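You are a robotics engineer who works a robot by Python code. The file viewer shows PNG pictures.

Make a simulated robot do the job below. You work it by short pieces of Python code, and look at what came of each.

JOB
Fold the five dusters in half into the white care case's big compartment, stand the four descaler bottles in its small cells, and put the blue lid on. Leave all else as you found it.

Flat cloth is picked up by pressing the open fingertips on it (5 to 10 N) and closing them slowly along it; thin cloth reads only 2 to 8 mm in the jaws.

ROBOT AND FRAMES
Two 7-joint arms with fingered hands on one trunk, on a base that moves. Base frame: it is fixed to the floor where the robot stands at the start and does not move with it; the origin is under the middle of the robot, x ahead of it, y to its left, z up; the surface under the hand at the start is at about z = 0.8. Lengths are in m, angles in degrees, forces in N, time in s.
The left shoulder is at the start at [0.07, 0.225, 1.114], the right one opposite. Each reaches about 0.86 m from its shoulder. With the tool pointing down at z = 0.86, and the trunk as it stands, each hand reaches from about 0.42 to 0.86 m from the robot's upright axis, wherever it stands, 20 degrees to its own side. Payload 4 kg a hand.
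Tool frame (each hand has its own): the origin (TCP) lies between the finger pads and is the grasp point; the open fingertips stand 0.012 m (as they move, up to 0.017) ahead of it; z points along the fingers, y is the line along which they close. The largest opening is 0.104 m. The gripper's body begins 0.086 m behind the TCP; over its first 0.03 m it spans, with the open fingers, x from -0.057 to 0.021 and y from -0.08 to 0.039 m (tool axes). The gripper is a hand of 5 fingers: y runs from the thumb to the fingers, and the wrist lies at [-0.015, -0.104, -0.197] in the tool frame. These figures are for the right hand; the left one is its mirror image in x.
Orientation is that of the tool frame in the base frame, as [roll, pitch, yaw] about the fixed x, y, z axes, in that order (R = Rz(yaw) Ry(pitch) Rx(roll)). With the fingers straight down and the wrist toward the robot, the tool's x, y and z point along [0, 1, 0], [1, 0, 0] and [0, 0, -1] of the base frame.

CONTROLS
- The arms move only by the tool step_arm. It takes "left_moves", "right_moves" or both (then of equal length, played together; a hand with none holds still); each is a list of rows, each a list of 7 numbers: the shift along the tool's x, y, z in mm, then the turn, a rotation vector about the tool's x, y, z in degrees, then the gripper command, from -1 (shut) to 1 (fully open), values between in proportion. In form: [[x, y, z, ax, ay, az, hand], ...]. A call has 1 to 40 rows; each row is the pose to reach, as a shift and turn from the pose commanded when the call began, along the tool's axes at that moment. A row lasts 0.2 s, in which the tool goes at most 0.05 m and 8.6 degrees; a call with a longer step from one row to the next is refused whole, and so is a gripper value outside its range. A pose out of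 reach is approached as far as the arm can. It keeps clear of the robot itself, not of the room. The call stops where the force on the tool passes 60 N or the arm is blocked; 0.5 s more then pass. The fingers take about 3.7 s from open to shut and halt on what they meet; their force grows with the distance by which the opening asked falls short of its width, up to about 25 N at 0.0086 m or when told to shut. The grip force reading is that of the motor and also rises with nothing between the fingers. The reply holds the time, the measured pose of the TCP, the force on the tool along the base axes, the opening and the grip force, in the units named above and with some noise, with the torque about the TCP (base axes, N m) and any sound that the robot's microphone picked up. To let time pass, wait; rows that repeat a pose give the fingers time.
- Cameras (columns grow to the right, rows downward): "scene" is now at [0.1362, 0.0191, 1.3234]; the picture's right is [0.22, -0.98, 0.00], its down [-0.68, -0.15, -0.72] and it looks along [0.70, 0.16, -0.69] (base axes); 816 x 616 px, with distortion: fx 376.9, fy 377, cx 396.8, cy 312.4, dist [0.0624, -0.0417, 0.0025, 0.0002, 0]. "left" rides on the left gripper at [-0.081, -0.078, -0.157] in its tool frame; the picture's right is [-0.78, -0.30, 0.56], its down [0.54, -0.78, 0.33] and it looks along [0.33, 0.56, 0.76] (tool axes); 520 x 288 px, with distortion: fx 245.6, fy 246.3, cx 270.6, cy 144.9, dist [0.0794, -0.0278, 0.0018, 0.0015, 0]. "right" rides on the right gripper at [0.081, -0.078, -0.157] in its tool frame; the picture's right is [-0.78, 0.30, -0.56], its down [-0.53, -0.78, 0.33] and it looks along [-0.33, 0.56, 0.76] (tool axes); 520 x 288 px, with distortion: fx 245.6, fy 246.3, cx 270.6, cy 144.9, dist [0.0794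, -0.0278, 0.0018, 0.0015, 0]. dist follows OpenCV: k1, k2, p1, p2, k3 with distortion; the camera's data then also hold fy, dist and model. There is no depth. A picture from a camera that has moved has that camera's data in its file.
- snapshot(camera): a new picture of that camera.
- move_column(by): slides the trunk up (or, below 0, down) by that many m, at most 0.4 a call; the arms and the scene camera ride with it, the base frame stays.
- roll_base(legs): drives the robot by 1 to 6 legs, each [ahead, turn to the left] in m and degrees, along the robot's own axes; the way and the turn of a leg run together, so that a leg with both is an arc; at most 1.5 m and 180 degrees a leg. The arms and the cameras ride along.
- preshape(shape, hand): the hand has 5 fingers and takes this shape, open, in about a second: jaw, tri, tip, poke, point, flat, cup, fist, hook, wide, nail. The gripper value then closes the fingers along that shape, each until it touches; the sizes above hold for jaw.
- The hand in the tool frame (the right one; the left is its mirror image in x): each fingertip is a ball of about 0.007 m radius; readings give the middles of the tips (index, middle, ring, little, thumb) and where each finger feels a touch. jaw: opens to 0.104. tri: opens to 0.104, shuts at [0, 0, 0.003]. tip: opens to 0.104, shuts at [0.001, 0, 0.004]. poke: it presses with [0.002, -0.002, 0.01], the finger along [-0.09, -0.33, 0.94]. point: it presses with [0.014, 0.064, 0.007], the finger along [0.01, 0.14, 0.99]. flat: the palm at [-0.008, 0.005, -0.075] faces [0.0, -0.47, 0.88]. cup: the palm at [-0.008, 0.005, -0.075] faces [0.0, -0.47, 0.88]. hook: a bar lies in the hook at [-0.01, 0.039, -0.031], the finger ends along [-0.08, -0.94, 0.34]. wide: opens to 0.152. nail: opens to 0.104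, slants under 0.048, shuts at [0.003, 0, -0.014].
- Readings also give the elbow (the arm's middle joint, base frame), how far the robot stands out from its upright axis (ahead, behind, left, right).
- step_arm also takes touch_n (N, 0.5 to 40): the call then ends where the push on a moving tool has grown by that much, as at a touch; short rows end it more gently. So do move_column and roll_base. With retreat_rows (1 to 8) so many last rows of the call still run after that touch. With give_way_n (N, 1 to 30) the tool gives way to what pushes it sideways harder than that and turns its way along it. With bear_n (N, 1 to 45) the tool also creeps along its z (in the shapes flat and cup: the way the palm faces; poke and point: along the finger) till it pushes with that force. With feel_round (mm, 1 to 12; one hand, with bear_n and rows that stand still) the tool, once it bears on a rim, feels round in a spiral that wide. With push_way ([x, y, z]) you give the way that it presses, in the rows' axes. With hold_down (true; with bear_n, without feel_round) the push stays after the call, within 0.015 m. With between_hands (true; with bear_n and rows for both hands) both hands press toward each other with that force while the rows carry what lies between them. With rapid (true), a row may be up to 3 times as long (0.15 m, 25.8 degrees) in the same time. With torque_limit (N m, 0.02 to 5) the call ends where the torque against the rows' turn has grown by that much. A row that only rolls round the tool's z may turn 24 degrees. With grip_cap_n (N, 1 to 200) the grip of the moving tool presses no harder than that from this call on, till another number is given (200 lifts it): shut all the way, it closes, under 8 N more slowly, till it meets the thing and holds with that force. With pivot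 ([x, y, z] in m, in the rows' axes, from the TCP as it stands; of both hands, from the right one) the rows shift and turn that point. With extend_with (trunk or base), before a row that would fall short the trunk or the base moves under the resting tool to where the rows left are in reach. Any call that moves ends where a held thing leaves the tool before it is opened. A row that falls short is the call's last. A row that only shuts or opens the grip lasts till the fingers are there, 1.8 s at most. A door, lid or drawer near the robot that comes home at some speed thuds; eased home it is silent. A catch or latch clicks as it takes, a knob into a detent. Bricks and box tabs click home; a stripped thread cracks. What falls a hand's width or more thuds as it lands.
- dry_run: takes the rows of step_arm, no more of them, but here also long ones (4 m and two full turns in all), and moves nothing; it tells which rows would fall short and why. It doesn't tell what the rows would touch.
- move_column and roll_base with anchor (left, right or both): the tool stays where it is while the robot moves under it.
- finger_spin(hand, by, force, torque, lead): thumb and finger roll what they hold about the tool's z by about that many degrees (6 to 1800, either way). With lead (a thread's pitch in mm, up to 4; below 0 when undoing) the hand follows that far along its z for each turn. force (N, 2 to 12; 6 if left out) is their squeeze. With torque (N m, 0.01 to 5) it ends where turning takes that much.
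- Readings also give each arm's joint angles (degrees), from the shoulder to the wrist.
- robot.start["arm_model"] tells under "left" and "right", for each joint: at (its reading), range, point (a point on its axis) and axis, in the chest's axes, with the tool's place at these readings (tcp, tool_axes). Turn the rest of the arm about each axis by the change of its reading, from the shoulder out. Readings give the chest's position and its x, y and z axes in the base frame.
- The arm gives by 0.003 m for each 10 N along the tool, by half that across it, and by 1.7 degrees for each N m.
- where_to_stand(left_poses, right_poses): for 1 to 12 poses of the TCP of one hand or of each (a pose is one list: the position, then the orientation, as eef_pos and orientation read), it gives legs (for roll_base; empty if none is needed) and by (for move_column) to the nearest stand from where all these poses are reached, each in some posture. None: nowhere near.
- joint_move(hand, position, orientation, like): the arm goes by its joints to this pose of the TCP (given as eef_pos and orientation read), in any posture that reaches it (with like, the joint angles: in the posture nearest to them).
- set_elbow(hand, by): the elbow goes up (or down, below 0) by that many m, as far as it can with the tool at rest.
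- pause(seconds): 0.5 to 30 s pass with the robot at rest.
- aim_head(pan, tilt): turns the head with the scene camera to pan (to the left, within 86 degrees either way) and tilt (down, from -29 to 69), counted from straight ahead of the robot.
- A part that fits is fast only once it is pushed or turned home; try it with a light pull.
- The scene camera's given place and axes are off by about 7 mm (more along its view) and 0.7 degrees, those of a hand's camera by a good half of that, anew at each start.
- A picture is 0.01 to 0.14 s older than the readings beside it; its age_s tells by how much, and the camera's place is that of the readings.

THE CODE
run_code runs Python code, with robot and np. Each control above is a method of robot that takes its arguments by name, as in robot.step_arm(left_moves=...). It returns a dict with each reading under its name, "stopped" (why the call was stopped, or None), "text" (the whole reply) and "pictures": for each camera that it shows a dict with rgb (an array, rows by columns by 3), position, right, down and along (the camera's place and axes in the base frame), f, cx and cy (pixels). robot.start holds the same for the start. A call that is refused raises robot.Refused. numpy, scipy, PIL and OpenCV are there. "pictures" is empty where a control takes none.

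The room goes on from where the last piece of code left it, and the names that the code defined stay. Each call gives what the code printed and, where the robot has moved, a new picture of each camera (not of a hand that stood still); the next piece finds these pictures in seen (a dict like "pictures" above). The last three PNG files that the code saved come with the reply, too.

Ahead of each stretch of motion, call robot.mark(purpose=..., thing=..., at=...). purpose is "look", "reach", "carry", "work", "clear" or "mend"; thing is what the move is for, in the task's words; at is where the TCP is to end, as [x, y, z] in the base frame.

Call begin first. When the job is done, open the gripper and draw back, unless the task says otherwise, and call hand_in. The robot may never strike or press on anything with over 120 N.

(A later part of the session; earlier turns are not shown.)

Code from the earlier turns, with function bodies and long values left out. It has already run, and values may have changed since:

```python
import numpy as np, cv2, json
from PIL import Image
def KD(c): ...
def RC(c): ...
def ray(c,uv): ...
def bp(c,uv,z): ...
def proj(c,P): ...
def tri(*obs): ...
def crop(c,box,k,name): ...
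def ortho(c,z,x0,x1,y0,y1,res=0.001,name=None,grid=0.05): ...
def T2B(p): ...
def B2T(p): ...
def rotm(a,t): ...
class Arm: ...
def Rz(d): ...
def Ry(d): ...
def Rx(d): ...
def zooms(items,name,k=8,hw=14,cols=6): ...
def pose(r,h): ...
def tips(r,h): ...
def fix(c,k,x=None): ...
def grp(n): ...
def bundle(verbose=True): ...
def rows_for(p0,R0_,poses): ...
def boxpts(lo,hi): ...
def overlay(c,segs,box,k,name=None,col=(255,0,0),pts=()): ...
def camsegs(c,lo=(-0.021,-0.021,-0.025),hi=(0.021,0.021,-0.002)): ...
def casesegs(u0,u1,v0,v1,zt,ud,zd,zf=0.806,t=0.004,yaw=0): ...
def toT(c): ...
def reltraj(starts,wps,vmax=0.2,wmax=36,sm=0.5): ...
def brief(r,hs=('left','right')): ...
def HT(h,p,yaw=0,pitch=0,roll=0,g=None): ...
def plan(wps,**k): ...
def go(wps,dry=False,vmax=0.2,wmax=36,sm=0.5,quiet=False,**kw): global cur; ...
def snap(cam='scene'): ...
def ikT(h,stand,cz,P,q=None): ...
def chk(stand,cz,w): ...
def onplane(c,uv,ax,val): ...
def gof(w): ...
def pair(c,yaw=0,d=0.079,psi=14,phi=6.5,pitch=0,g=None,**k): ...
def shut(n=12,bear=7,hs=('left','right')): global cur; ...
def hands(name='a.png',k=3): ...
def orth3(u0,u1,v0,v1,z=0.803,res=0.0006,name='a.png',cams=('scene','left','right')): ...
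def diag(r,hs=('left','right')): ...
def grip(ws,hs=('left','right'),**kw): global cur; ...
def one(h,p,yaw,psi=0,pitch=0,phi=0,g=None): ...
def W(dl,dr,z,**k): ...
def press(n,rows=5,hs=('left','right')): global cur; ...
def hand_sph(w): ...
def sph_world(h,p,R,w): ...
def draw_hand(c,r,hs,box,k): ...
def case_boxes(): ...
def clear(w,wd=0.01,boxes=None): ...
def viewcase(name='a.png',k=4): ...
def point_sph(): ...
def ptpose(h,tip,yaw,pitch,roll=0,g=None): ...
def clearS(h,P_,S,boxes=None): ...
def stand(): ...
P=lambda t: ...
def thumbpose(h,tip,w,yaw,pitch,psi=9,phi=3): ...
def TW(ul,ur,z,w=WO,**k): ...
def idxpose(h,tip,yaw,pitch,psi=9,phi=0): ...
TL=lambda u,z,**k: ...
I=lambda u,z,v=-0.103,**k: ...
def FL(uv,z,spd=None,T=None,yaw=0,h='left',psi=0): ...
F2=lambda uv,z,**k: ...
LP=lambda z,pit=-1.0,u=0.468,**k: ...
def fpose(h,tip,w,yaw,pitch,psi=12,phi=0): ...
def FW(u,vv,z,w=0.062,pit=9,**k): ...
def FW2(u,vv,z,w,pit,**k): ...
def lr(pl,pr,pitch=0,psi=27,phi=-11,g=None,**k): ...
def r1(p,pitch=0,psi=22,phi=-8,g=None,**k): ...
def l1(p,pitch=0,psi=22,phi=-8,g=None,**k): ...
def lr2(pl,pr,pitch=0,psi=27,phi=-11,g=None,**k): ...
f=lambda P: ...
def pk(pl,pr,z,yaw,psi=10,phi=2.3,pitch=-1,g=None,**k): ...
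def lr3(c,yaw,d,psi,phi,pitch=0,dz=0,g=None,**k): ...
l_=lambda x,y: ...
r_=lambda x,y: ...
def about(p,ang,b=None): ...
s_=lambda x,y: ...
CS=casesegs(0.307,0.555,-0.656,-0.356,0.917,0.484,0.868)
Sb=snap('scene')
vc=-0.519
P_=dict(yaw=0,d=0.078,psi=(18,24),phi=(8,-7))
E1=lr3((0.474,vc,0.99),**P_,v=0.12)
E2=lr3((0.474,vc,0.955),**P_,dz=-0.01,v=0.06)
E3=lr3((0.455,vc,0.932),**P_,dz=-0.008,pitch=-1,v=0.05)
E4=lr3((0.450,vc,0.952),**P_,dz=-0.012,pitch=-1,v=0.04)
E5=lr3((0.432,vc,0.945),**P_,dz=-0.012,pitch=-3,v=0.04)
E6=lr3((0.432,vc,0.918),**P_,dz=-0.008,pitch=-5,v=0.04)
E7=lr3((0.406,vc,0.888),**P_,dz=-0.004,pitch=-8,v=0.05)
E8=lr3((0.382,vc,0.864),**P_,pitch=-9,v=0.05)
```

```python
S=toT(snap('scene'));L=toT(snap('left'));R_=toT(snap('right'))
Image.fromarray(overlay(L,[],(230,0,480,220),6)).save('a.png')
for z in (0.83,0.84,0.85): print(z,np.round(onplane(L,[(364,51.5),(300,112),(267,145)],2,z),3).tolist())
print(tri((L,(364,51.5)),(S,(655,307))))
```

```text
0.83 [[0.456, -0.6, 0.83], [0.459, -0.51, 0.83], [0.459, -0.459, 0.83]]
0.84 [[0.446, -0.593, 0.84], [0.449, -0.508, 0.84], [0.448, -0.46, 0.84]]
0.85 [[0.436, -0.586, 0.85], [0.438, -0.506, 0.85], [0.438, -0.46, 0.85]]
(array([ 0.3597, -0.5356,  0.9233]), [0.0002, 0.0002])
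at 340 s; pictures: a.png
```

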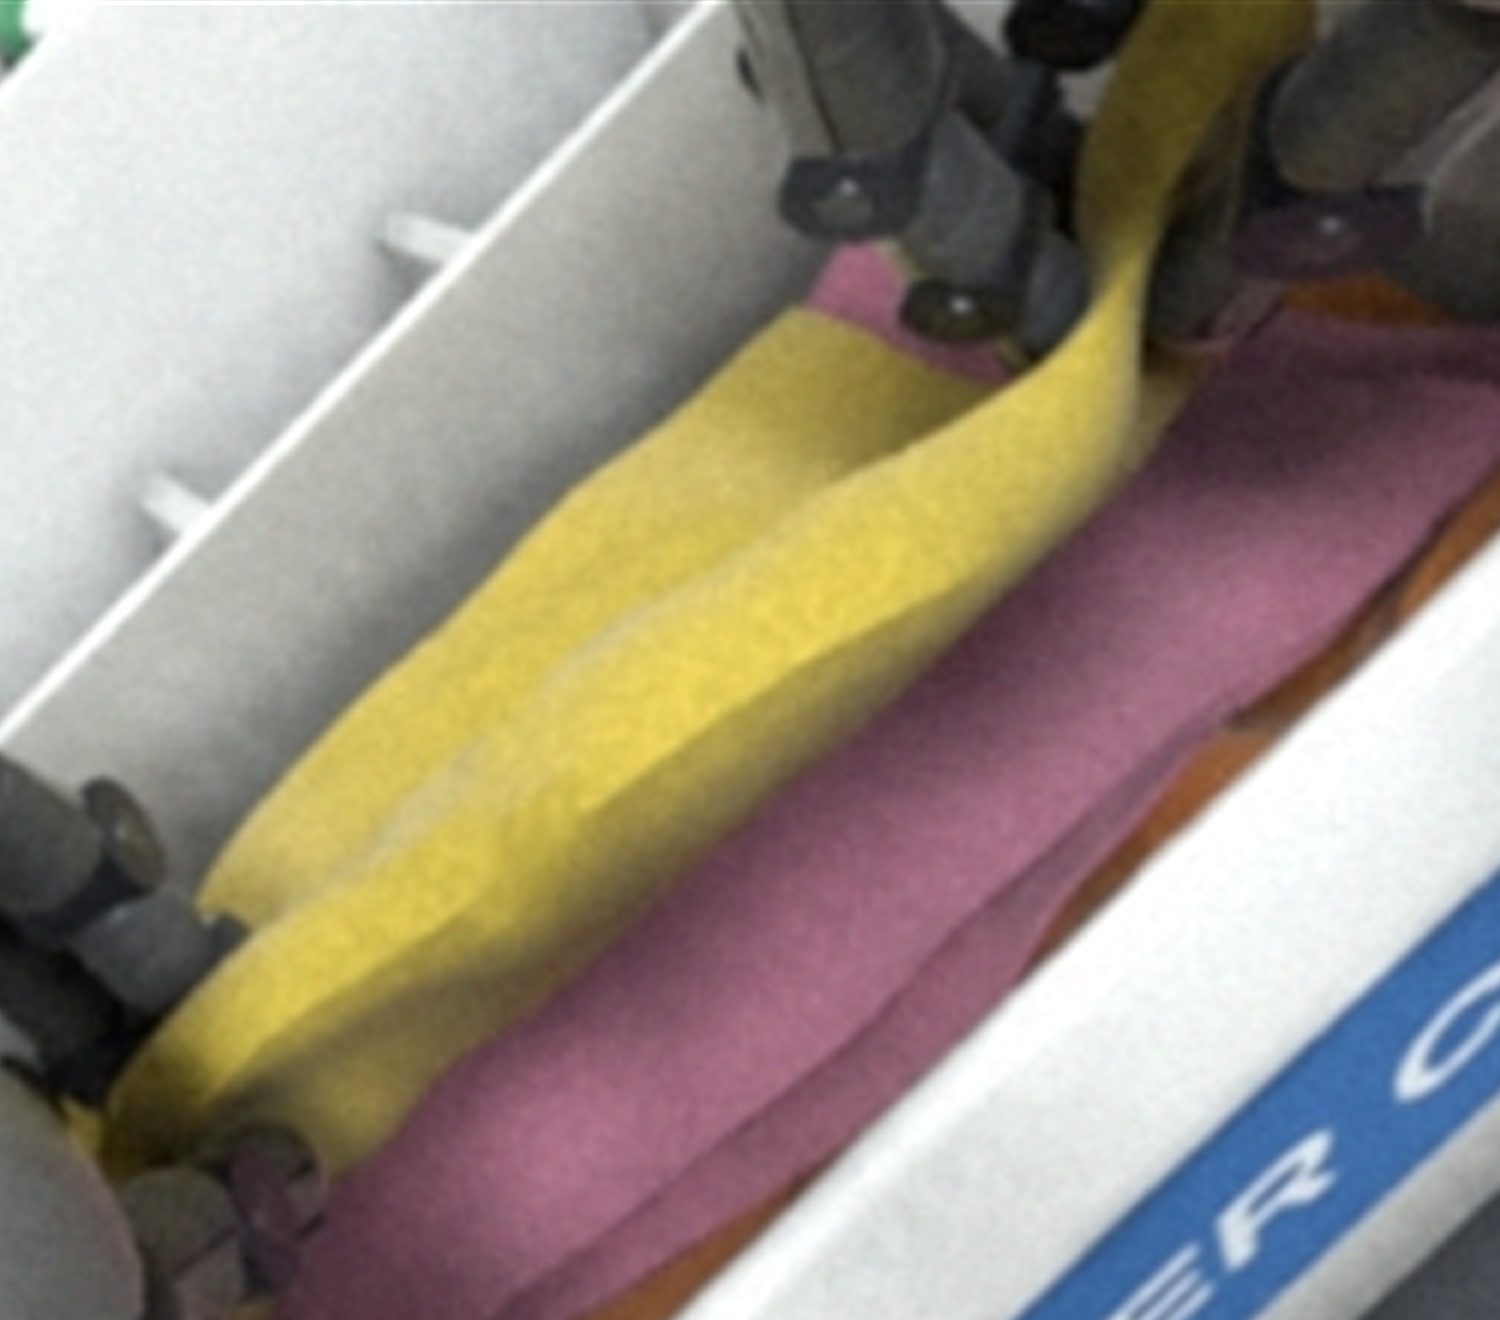

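```python
def avg(cam,n=6):
    cs=[snap(cam) for i in range(n)];c=dict(cs[0]);c['rgb']=np.mean([x['rgb'] for x in cs],0).astype(np.uint8);return toT(c)
S=avg('scene');L=avg('left');R_=avg('right')
def enh(t,gam=0.75):
    g=cv2.GaussianBlur(t,(0,0),25).astype(float);return np.clip((t-g)*1.8+g,0,255).astype(np.uint8)
Image.fromarray(enh(overlay(L,[],(240,0,460,190),7))).save('a.png')
Image.fromarray(enh(overlay(R_,[],(130,0,310,220),6))).save('b.png')
Image.fromarray(enh(overlay(S,[],(580,270,720,350),10))).save('c.png')
```

```text
at 340 s; pictures: a.png, b.png, c.png
```

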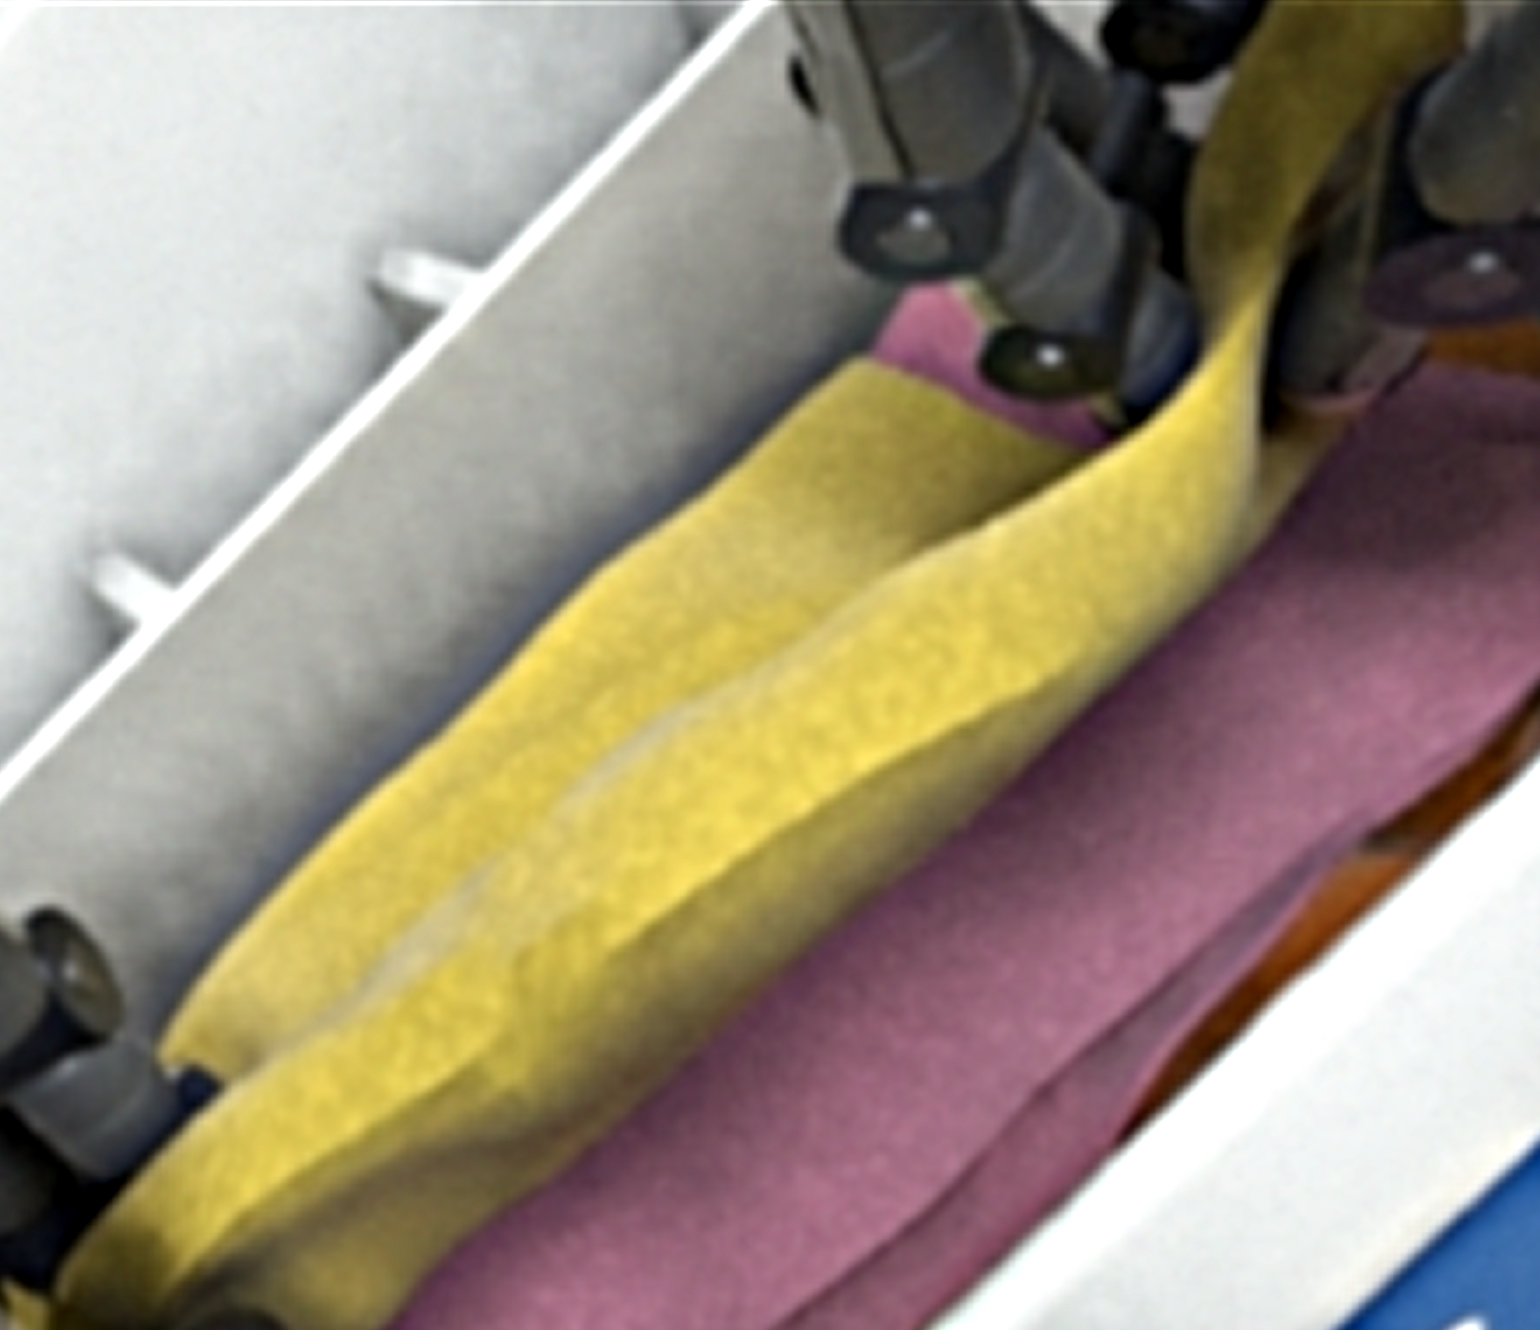

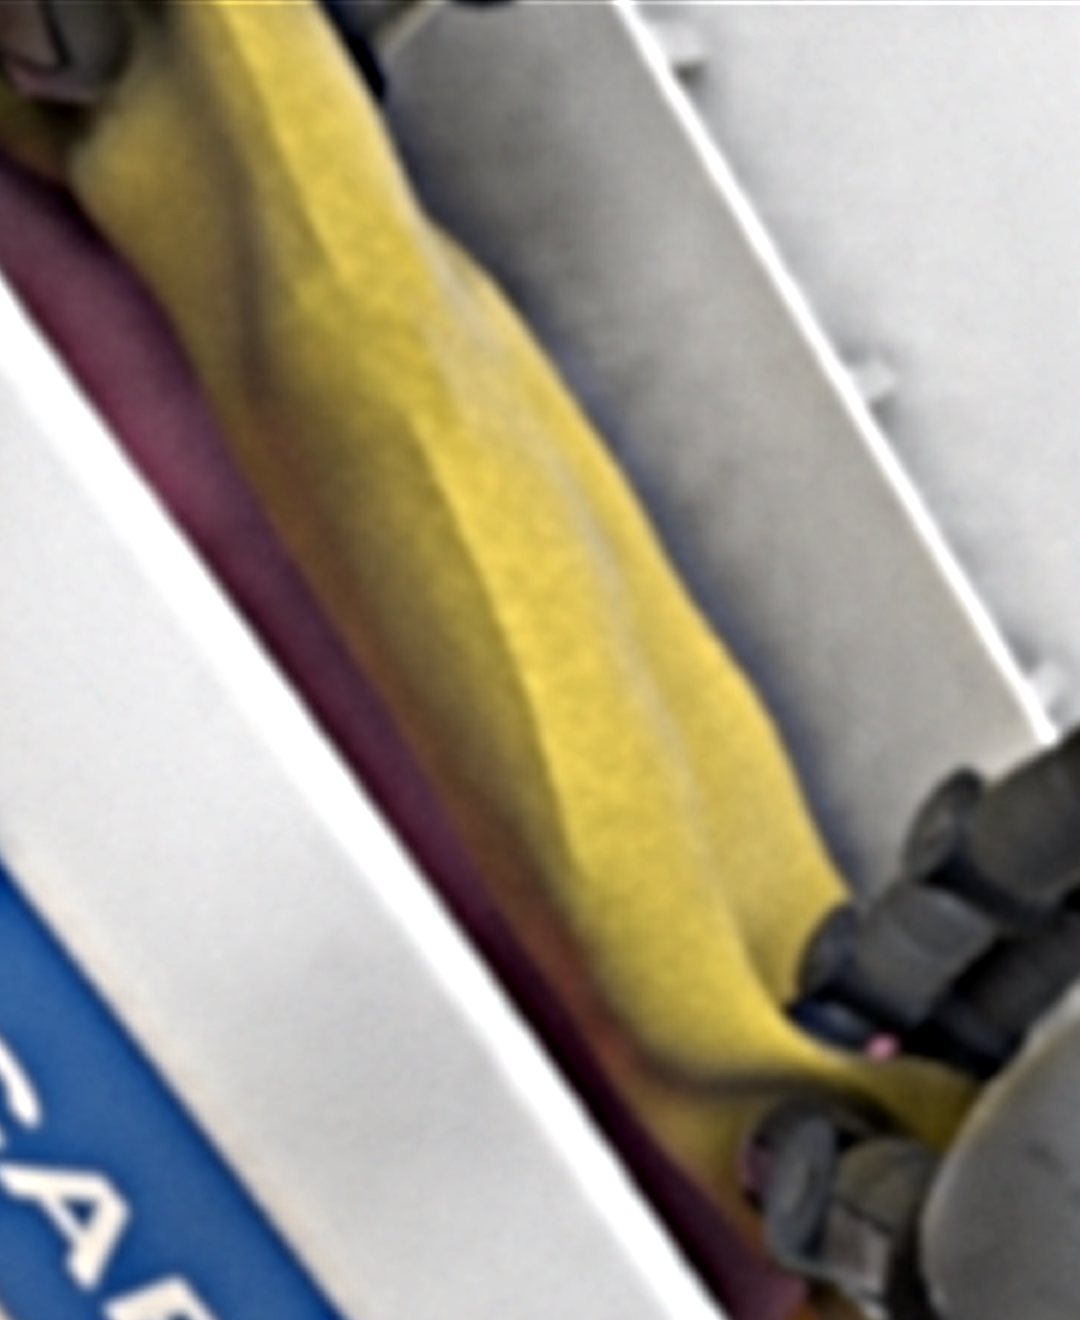

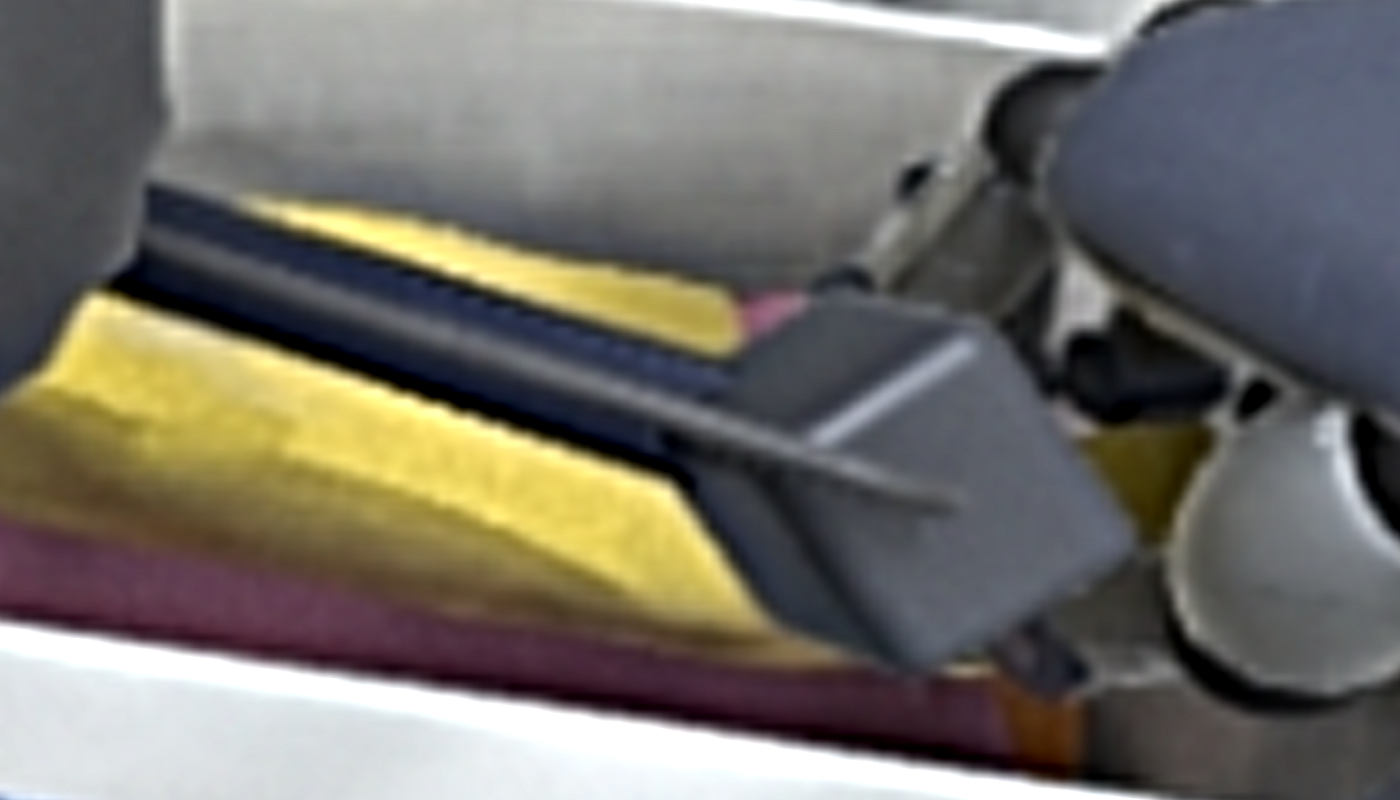

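```python
l_=lambda x,y:(240+x/7,y/7)
for z in (0.835,0.845,0.855): print(z,'ridge shadow',np.round(onplane(L,[l_(330,1020),l_(600,780),l_(900,580),l_(1110,445)],2,z),3)[:,:2].tolist(),'sliver',np.round(onplane(L,[l_(950,290),l_(1100,410)],2,z),3)[:,:2].tolist())
print(L['position'],R_['position'],S['position'])
print(tri((L,l_(865,358)),(S,(580+735/10,270+297/10))))
print(tri((L,l_(1080,455)),(R_,(130+880/6,1047/6))))
```

```text
0.835 ridge shadow [[0.432, -0.474], [0.429, -0.524], [0.417, -0.568], [0.409, -0.596]] sliver [[0.45, -0.611], [0.414, -0.6]]
0.845 ridge shadow [[0.423, -0.474], [0.42, -0.521], [0.409, -0.563], [0.401, -0.589]] sliver [[0.439, -0.603], [0.406, -0.593]]
0.855 ridge shadow [[0.414, -0.474], [0.411, -0.519], [0.4, -0.558], [0.393, -0.582]] sliver [[0.429, -0.595], [0.398, -0.586]]
[ 0.2645 -0.4727  1.0157] [ 0.2477 -0.5363  0.994 ] [ 0.0177 -0.2732  1.3014]
(array([ 0.469 , -0.6081,  0.8187]), [0.0003, 0.0003])
(array([ 0.4071, -0.5924,  0.8502]), [0.0089, 0.0089])
at 340 s; pictures: none, as the robot has not moved
```

```python
F0=lr3((0.400,vc,0.895),**P_,pitch=-13,v=0.05)
F1=lr3((0.428,vc,0.925),**P_,pitch=-20,v=0.05)
F2=lr3((0.428,vc,0.902),**P_,pitch=-22,v=0.04)
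F3=lr3((0.402,vc,0.868),**P_,pitch=-14,v=0.04)
for w in (F0,F1,F2,F3): print(clear(w))
go([F0,F1,F2,F3],dry=True,sm=.3)
robot.mark(purpose='mend',thing='yellow duster',at=list(map(float,T2B((0.402,vc,0.868)))))
go([F0,F1],sm=.3)
S=avg('scene',3);L=avg('left',3);R_=avg('right',3)
viewcase('a.png',4);hands('b.png',2)
```

```text
{'near': 33, 'far': 99, 'R': 12, 'L': 33, 'div': 56, 'floor': 76, 'hands': 35}
{'near': 65, 'far': 86, 'R': 28, 'L': 37, 'div': 60, 'floor': 105, 'hands': 35}
{'near': 54, 'far': 81, 'R': 14, 'L': 33, 'div': 42, 'floor': 82, 'hands': 35}
{'near': 28, 'far': 95, 'R': 12, 'L': 29, 'div': 40, 'floor': 49, 'hands': 35}
18 rows; every row is in reach
left fingertips at the last pose, as now bent (base frame): [[0.539, -0.283, 0.867], [0.537, -0.266, 0.867], [0.534, -0.25, 0.868], [0.532, -0.233, 0.879], [0.526, -0.278, 0.868]]
right fingertips at the last pose, as now bent (base frame): [[0.585, -0.413, 0.865], [0.595, -0.426, 0.87], [0.603, -0.442, 0.875], [0.61, -0.45, 0.89], [0.577, -0.426, 0.866]]
t 342.0 stopped None base [-0.115 -0.277] -18.7 chest 1.1162
  left [ 0.428  -0.4406  0.9252] rpy(T) [ -1.4 -19.2 -19.1] F [-1.2 -2.5 -1.5] w 0.0064 gf 12.0 q [93.2, 24.5, -100.8, 113.7, 32.0, -82.2, 98.3] elb [ 0.35 -0.07  1.13]
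  right [ 0.4275 -0.5976  0.9258] rpy(T) [-15.4 -18.4  25.5] F [-3.8 -0.7 -1.7] w 0.0056 gf 11.9 q [72.5, 49.7, -74.8, 108.6, 47.1, -46.0, 22.4] elb [ 0.01 -0.81  1.05]
   left joints allow a turn about the tool's z of: [60.0, -90.0] | right joints allow a turn about the tool's z of: [150.0, -190.0]
at 342 s; pictures: scene, right, left, a.png, b.png
```

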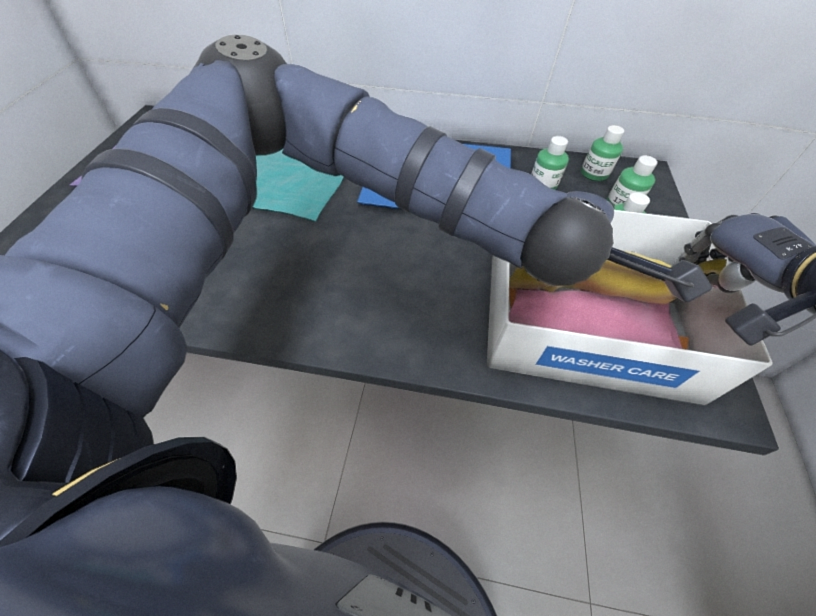

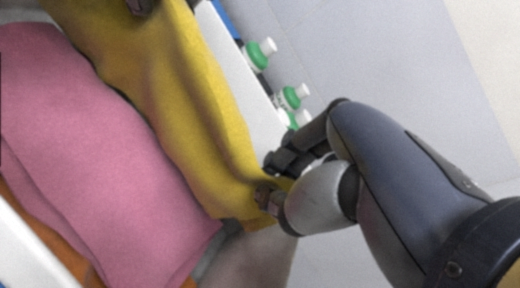

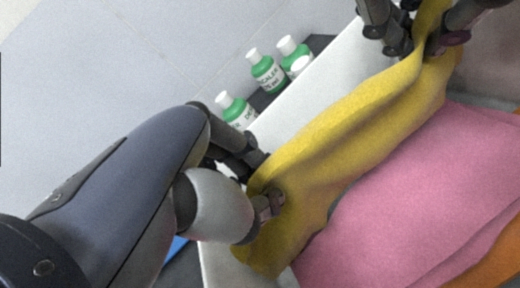

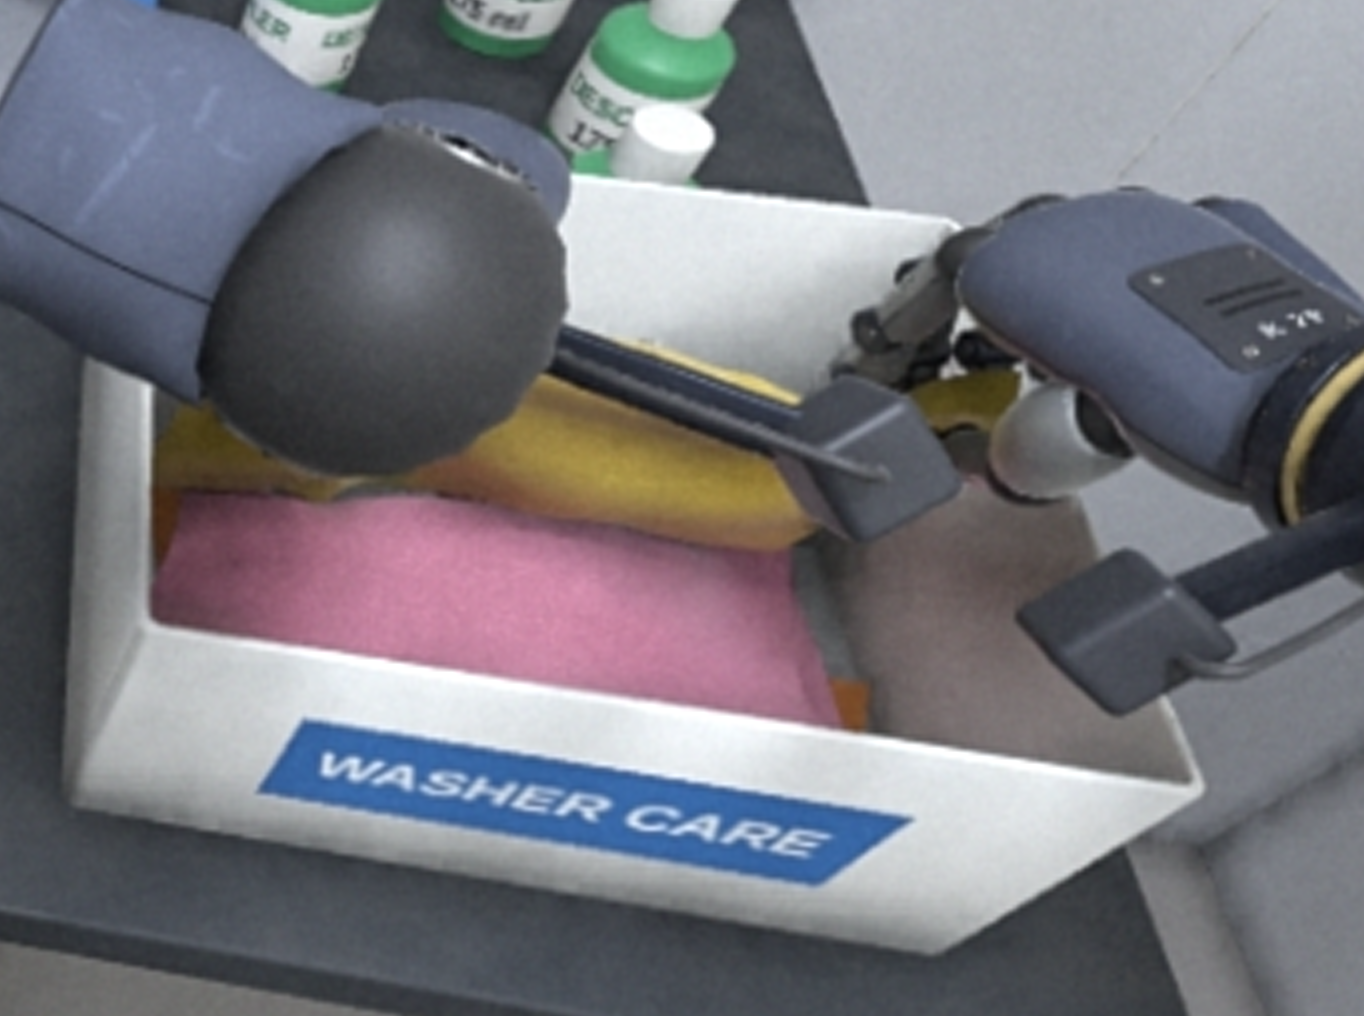

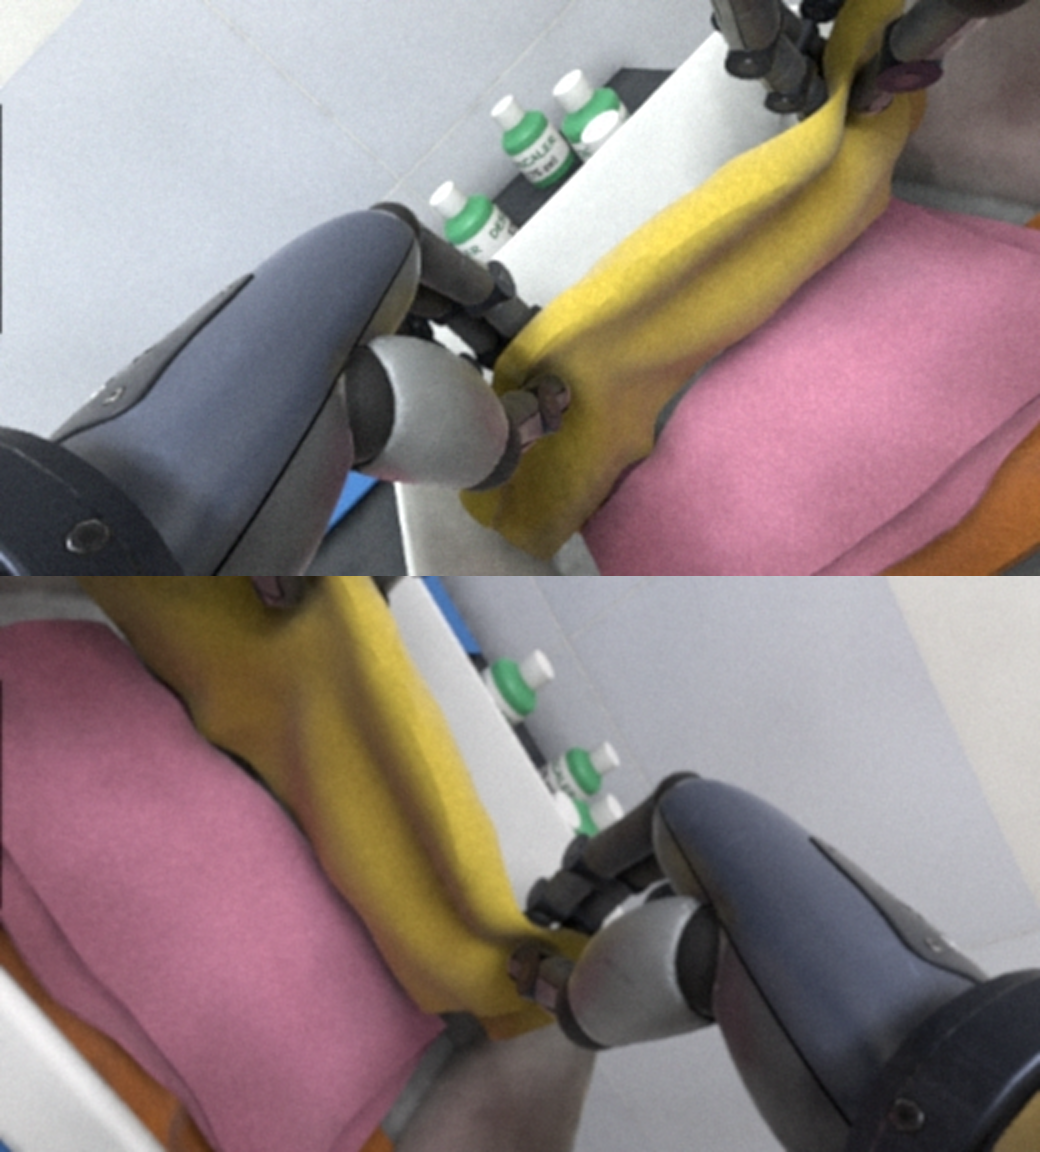

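```python
print([np.round(onplane(R_,[(245,231)],2,z)[0],3).tolist() for z in(0.85,0.86,0.87)])
F1b=lr3((0.454,vc,0.922),**P_,pitch=-20,v=0.05)
F2=lr3((0.448,vc,0.903),**P_,pitch=-20,v=0.035)
F2b=lr3((0.424,vc,0.885),**P_,pitch=-17,v=0.04)
F3=lr3((0.400,vc,0.866),**P_,pitch=-12,v=0.04)
for w in (F1b,F2,F2b,F3): print(clear(w))
go([F1b,F2,F2b,F3],sm=.25)
viewcase('a.png',4);hands('b.png',2)
```

```text
[[0.465, -0.644, 0.85], [0.454, -0.638, 0.86], [0.443, -0.632, 0.87]]
{'near': 85, 'far': 61, 'R': 26, 'L': 36, 'div': 47, 'floor': 102, 'hands': 35}
{'near': 65, 'far': 60, 'R': 14, 'L': 33, 'div': 31, 'floor': 83, 'hands': 35}
{'near': 50, 'far': 77, 'R': 12, 'L': 33, 'div': 33, 'floor': 66, 'hands': 35}
{'near': 28, 'far': 95, 'R': 12, 'L': 27, 'div': 39, 'floor': 47, 'hands': 35}
t 345.8 stopped None base [-0.115 -0.277] -18.7 chest 1.1165
  left [ 0.3997 -0.4408  0.8661] rpy(T) [ -4.3 -11.4 -18.3] F [-1.  -0.7  1.2] w 0.0064 gf 12.0 q [87.8, 23.8, -102.3, 113.0, 33.3, -79.5, 101.6] elb [ 0.35 -0.07  1.1 ]
  right [ 0.4001 -0.5967  0.8649] rpy(T) [-11.8 -11.1  24.5] F [-1.3 -0.1 -0.6] w 0.0056 gf 11.9 q [68.7, 50.0, -77.1, 108.3, 49.3, -47.6, 21.0] elb [ 0.01 -0.81  1.04]
   left joints allow a turn about the tool's z of: [60.0, -90.0] | right joints allow a turn about the tool's z of: [150.0, -190.0]
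at 346 s; pictures: scene, right, left, a.png, b.png
```

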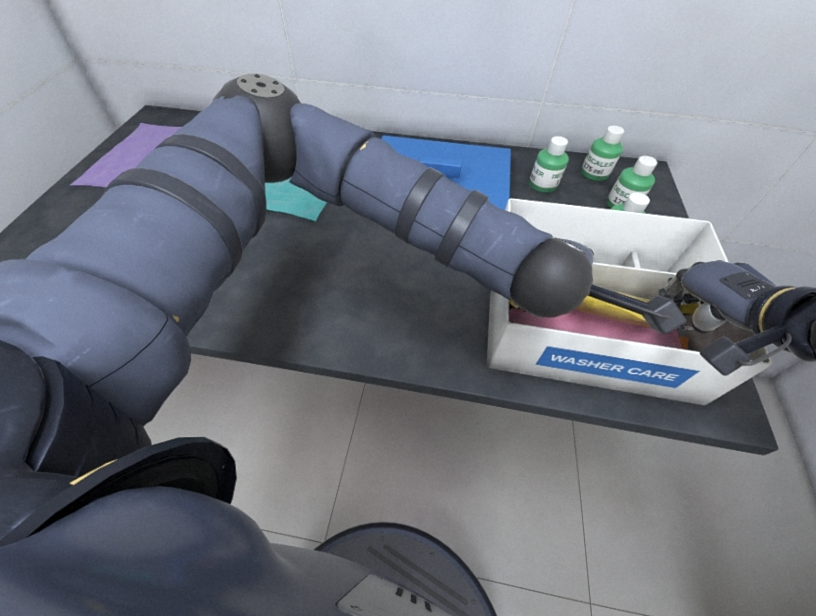

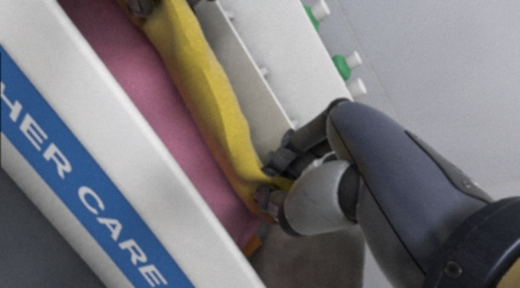

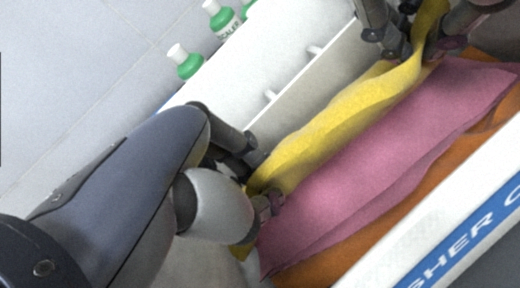

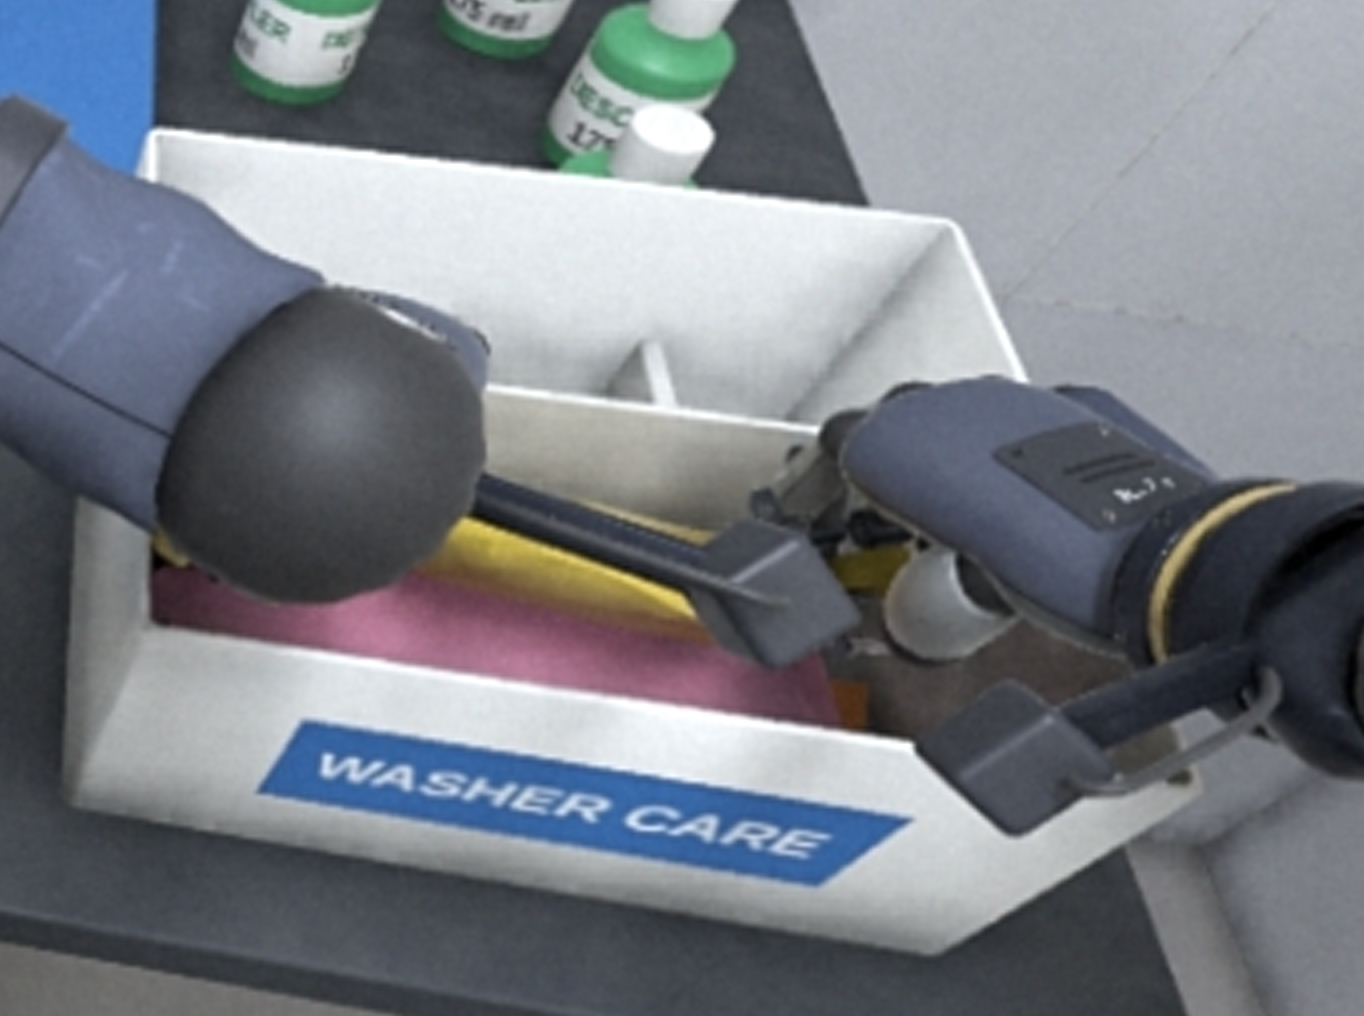

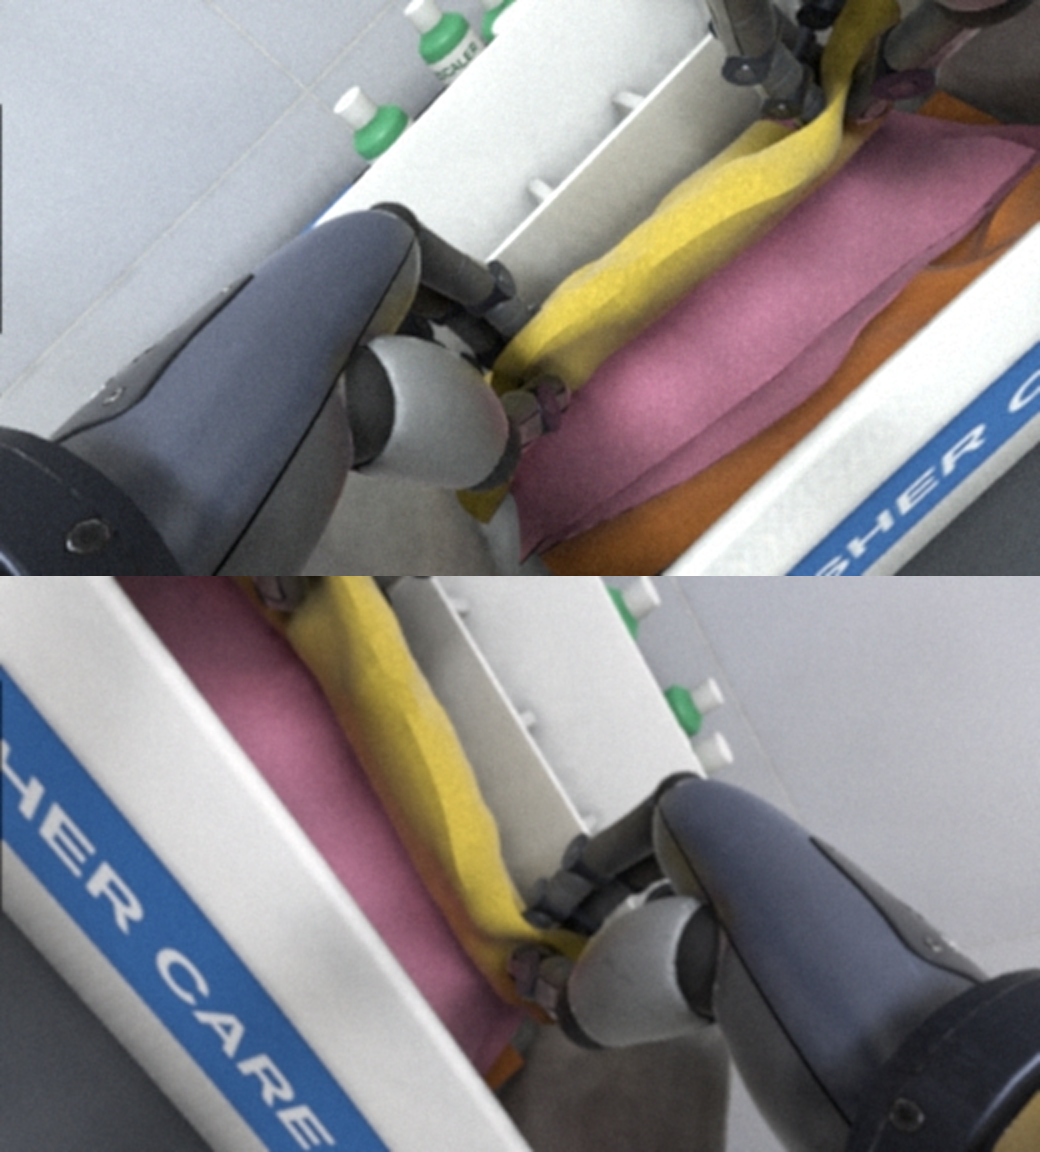

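```python
H1=lr3((0.425,vc,0.915),**P_,pitch=-8,v=0.06)
H2=lr3((0.445,vc,0.965),**P_,pitch=-2,v=0.07)
H3=lr3((0.440,vc,0.990),**P_,pitch=0,dz=-0.012,v=0.06)
go([H1,H2,H3],sm=.3)
S=avg('scene',3);L=avg('left',3);R_=avg('right',3)
orth3(0.30,0.50,-0.67,-0.35,z=0.835,res=0.0005,name='c.png',cams=('left','right'))
viewcase('a.png',4);hands('b.png',2)
```

```text
t 348.7 stopped None base [-0.115 -0.277] -18.7 chest 1.1156
  left [ 0.4398 -0.4411  0.9846] rpy(T) [ -7.9  -0.1 -17.8] F [ 1.2 -1.  -1.5] w 0.0064 gf 12.0 q [99.2, 26.5, -90.6, 100.8, 63.9, -76.5, 81.6] elb [ 0.35 -0.06  1.16]
  right [ 0.44   -0.5973  0.9965] rpy(T) [-7.  -0.4 23.8] F [-0.4 -0.5 -2.4] w 0.0056 gf 12.0 q [87.9, 38.0, -73.2, 90.0, 76.4, -69.4, 7.4] elb [ 0.08 -0.78  1.11]
   left joints allow a turn about the tool's z of: [160.0, -130.0] | right joints allow a turn about the tool's z of: [170.0, -90.0]
at 349 s; pictures: scene, right, left, c.png, a.png, b.png
```

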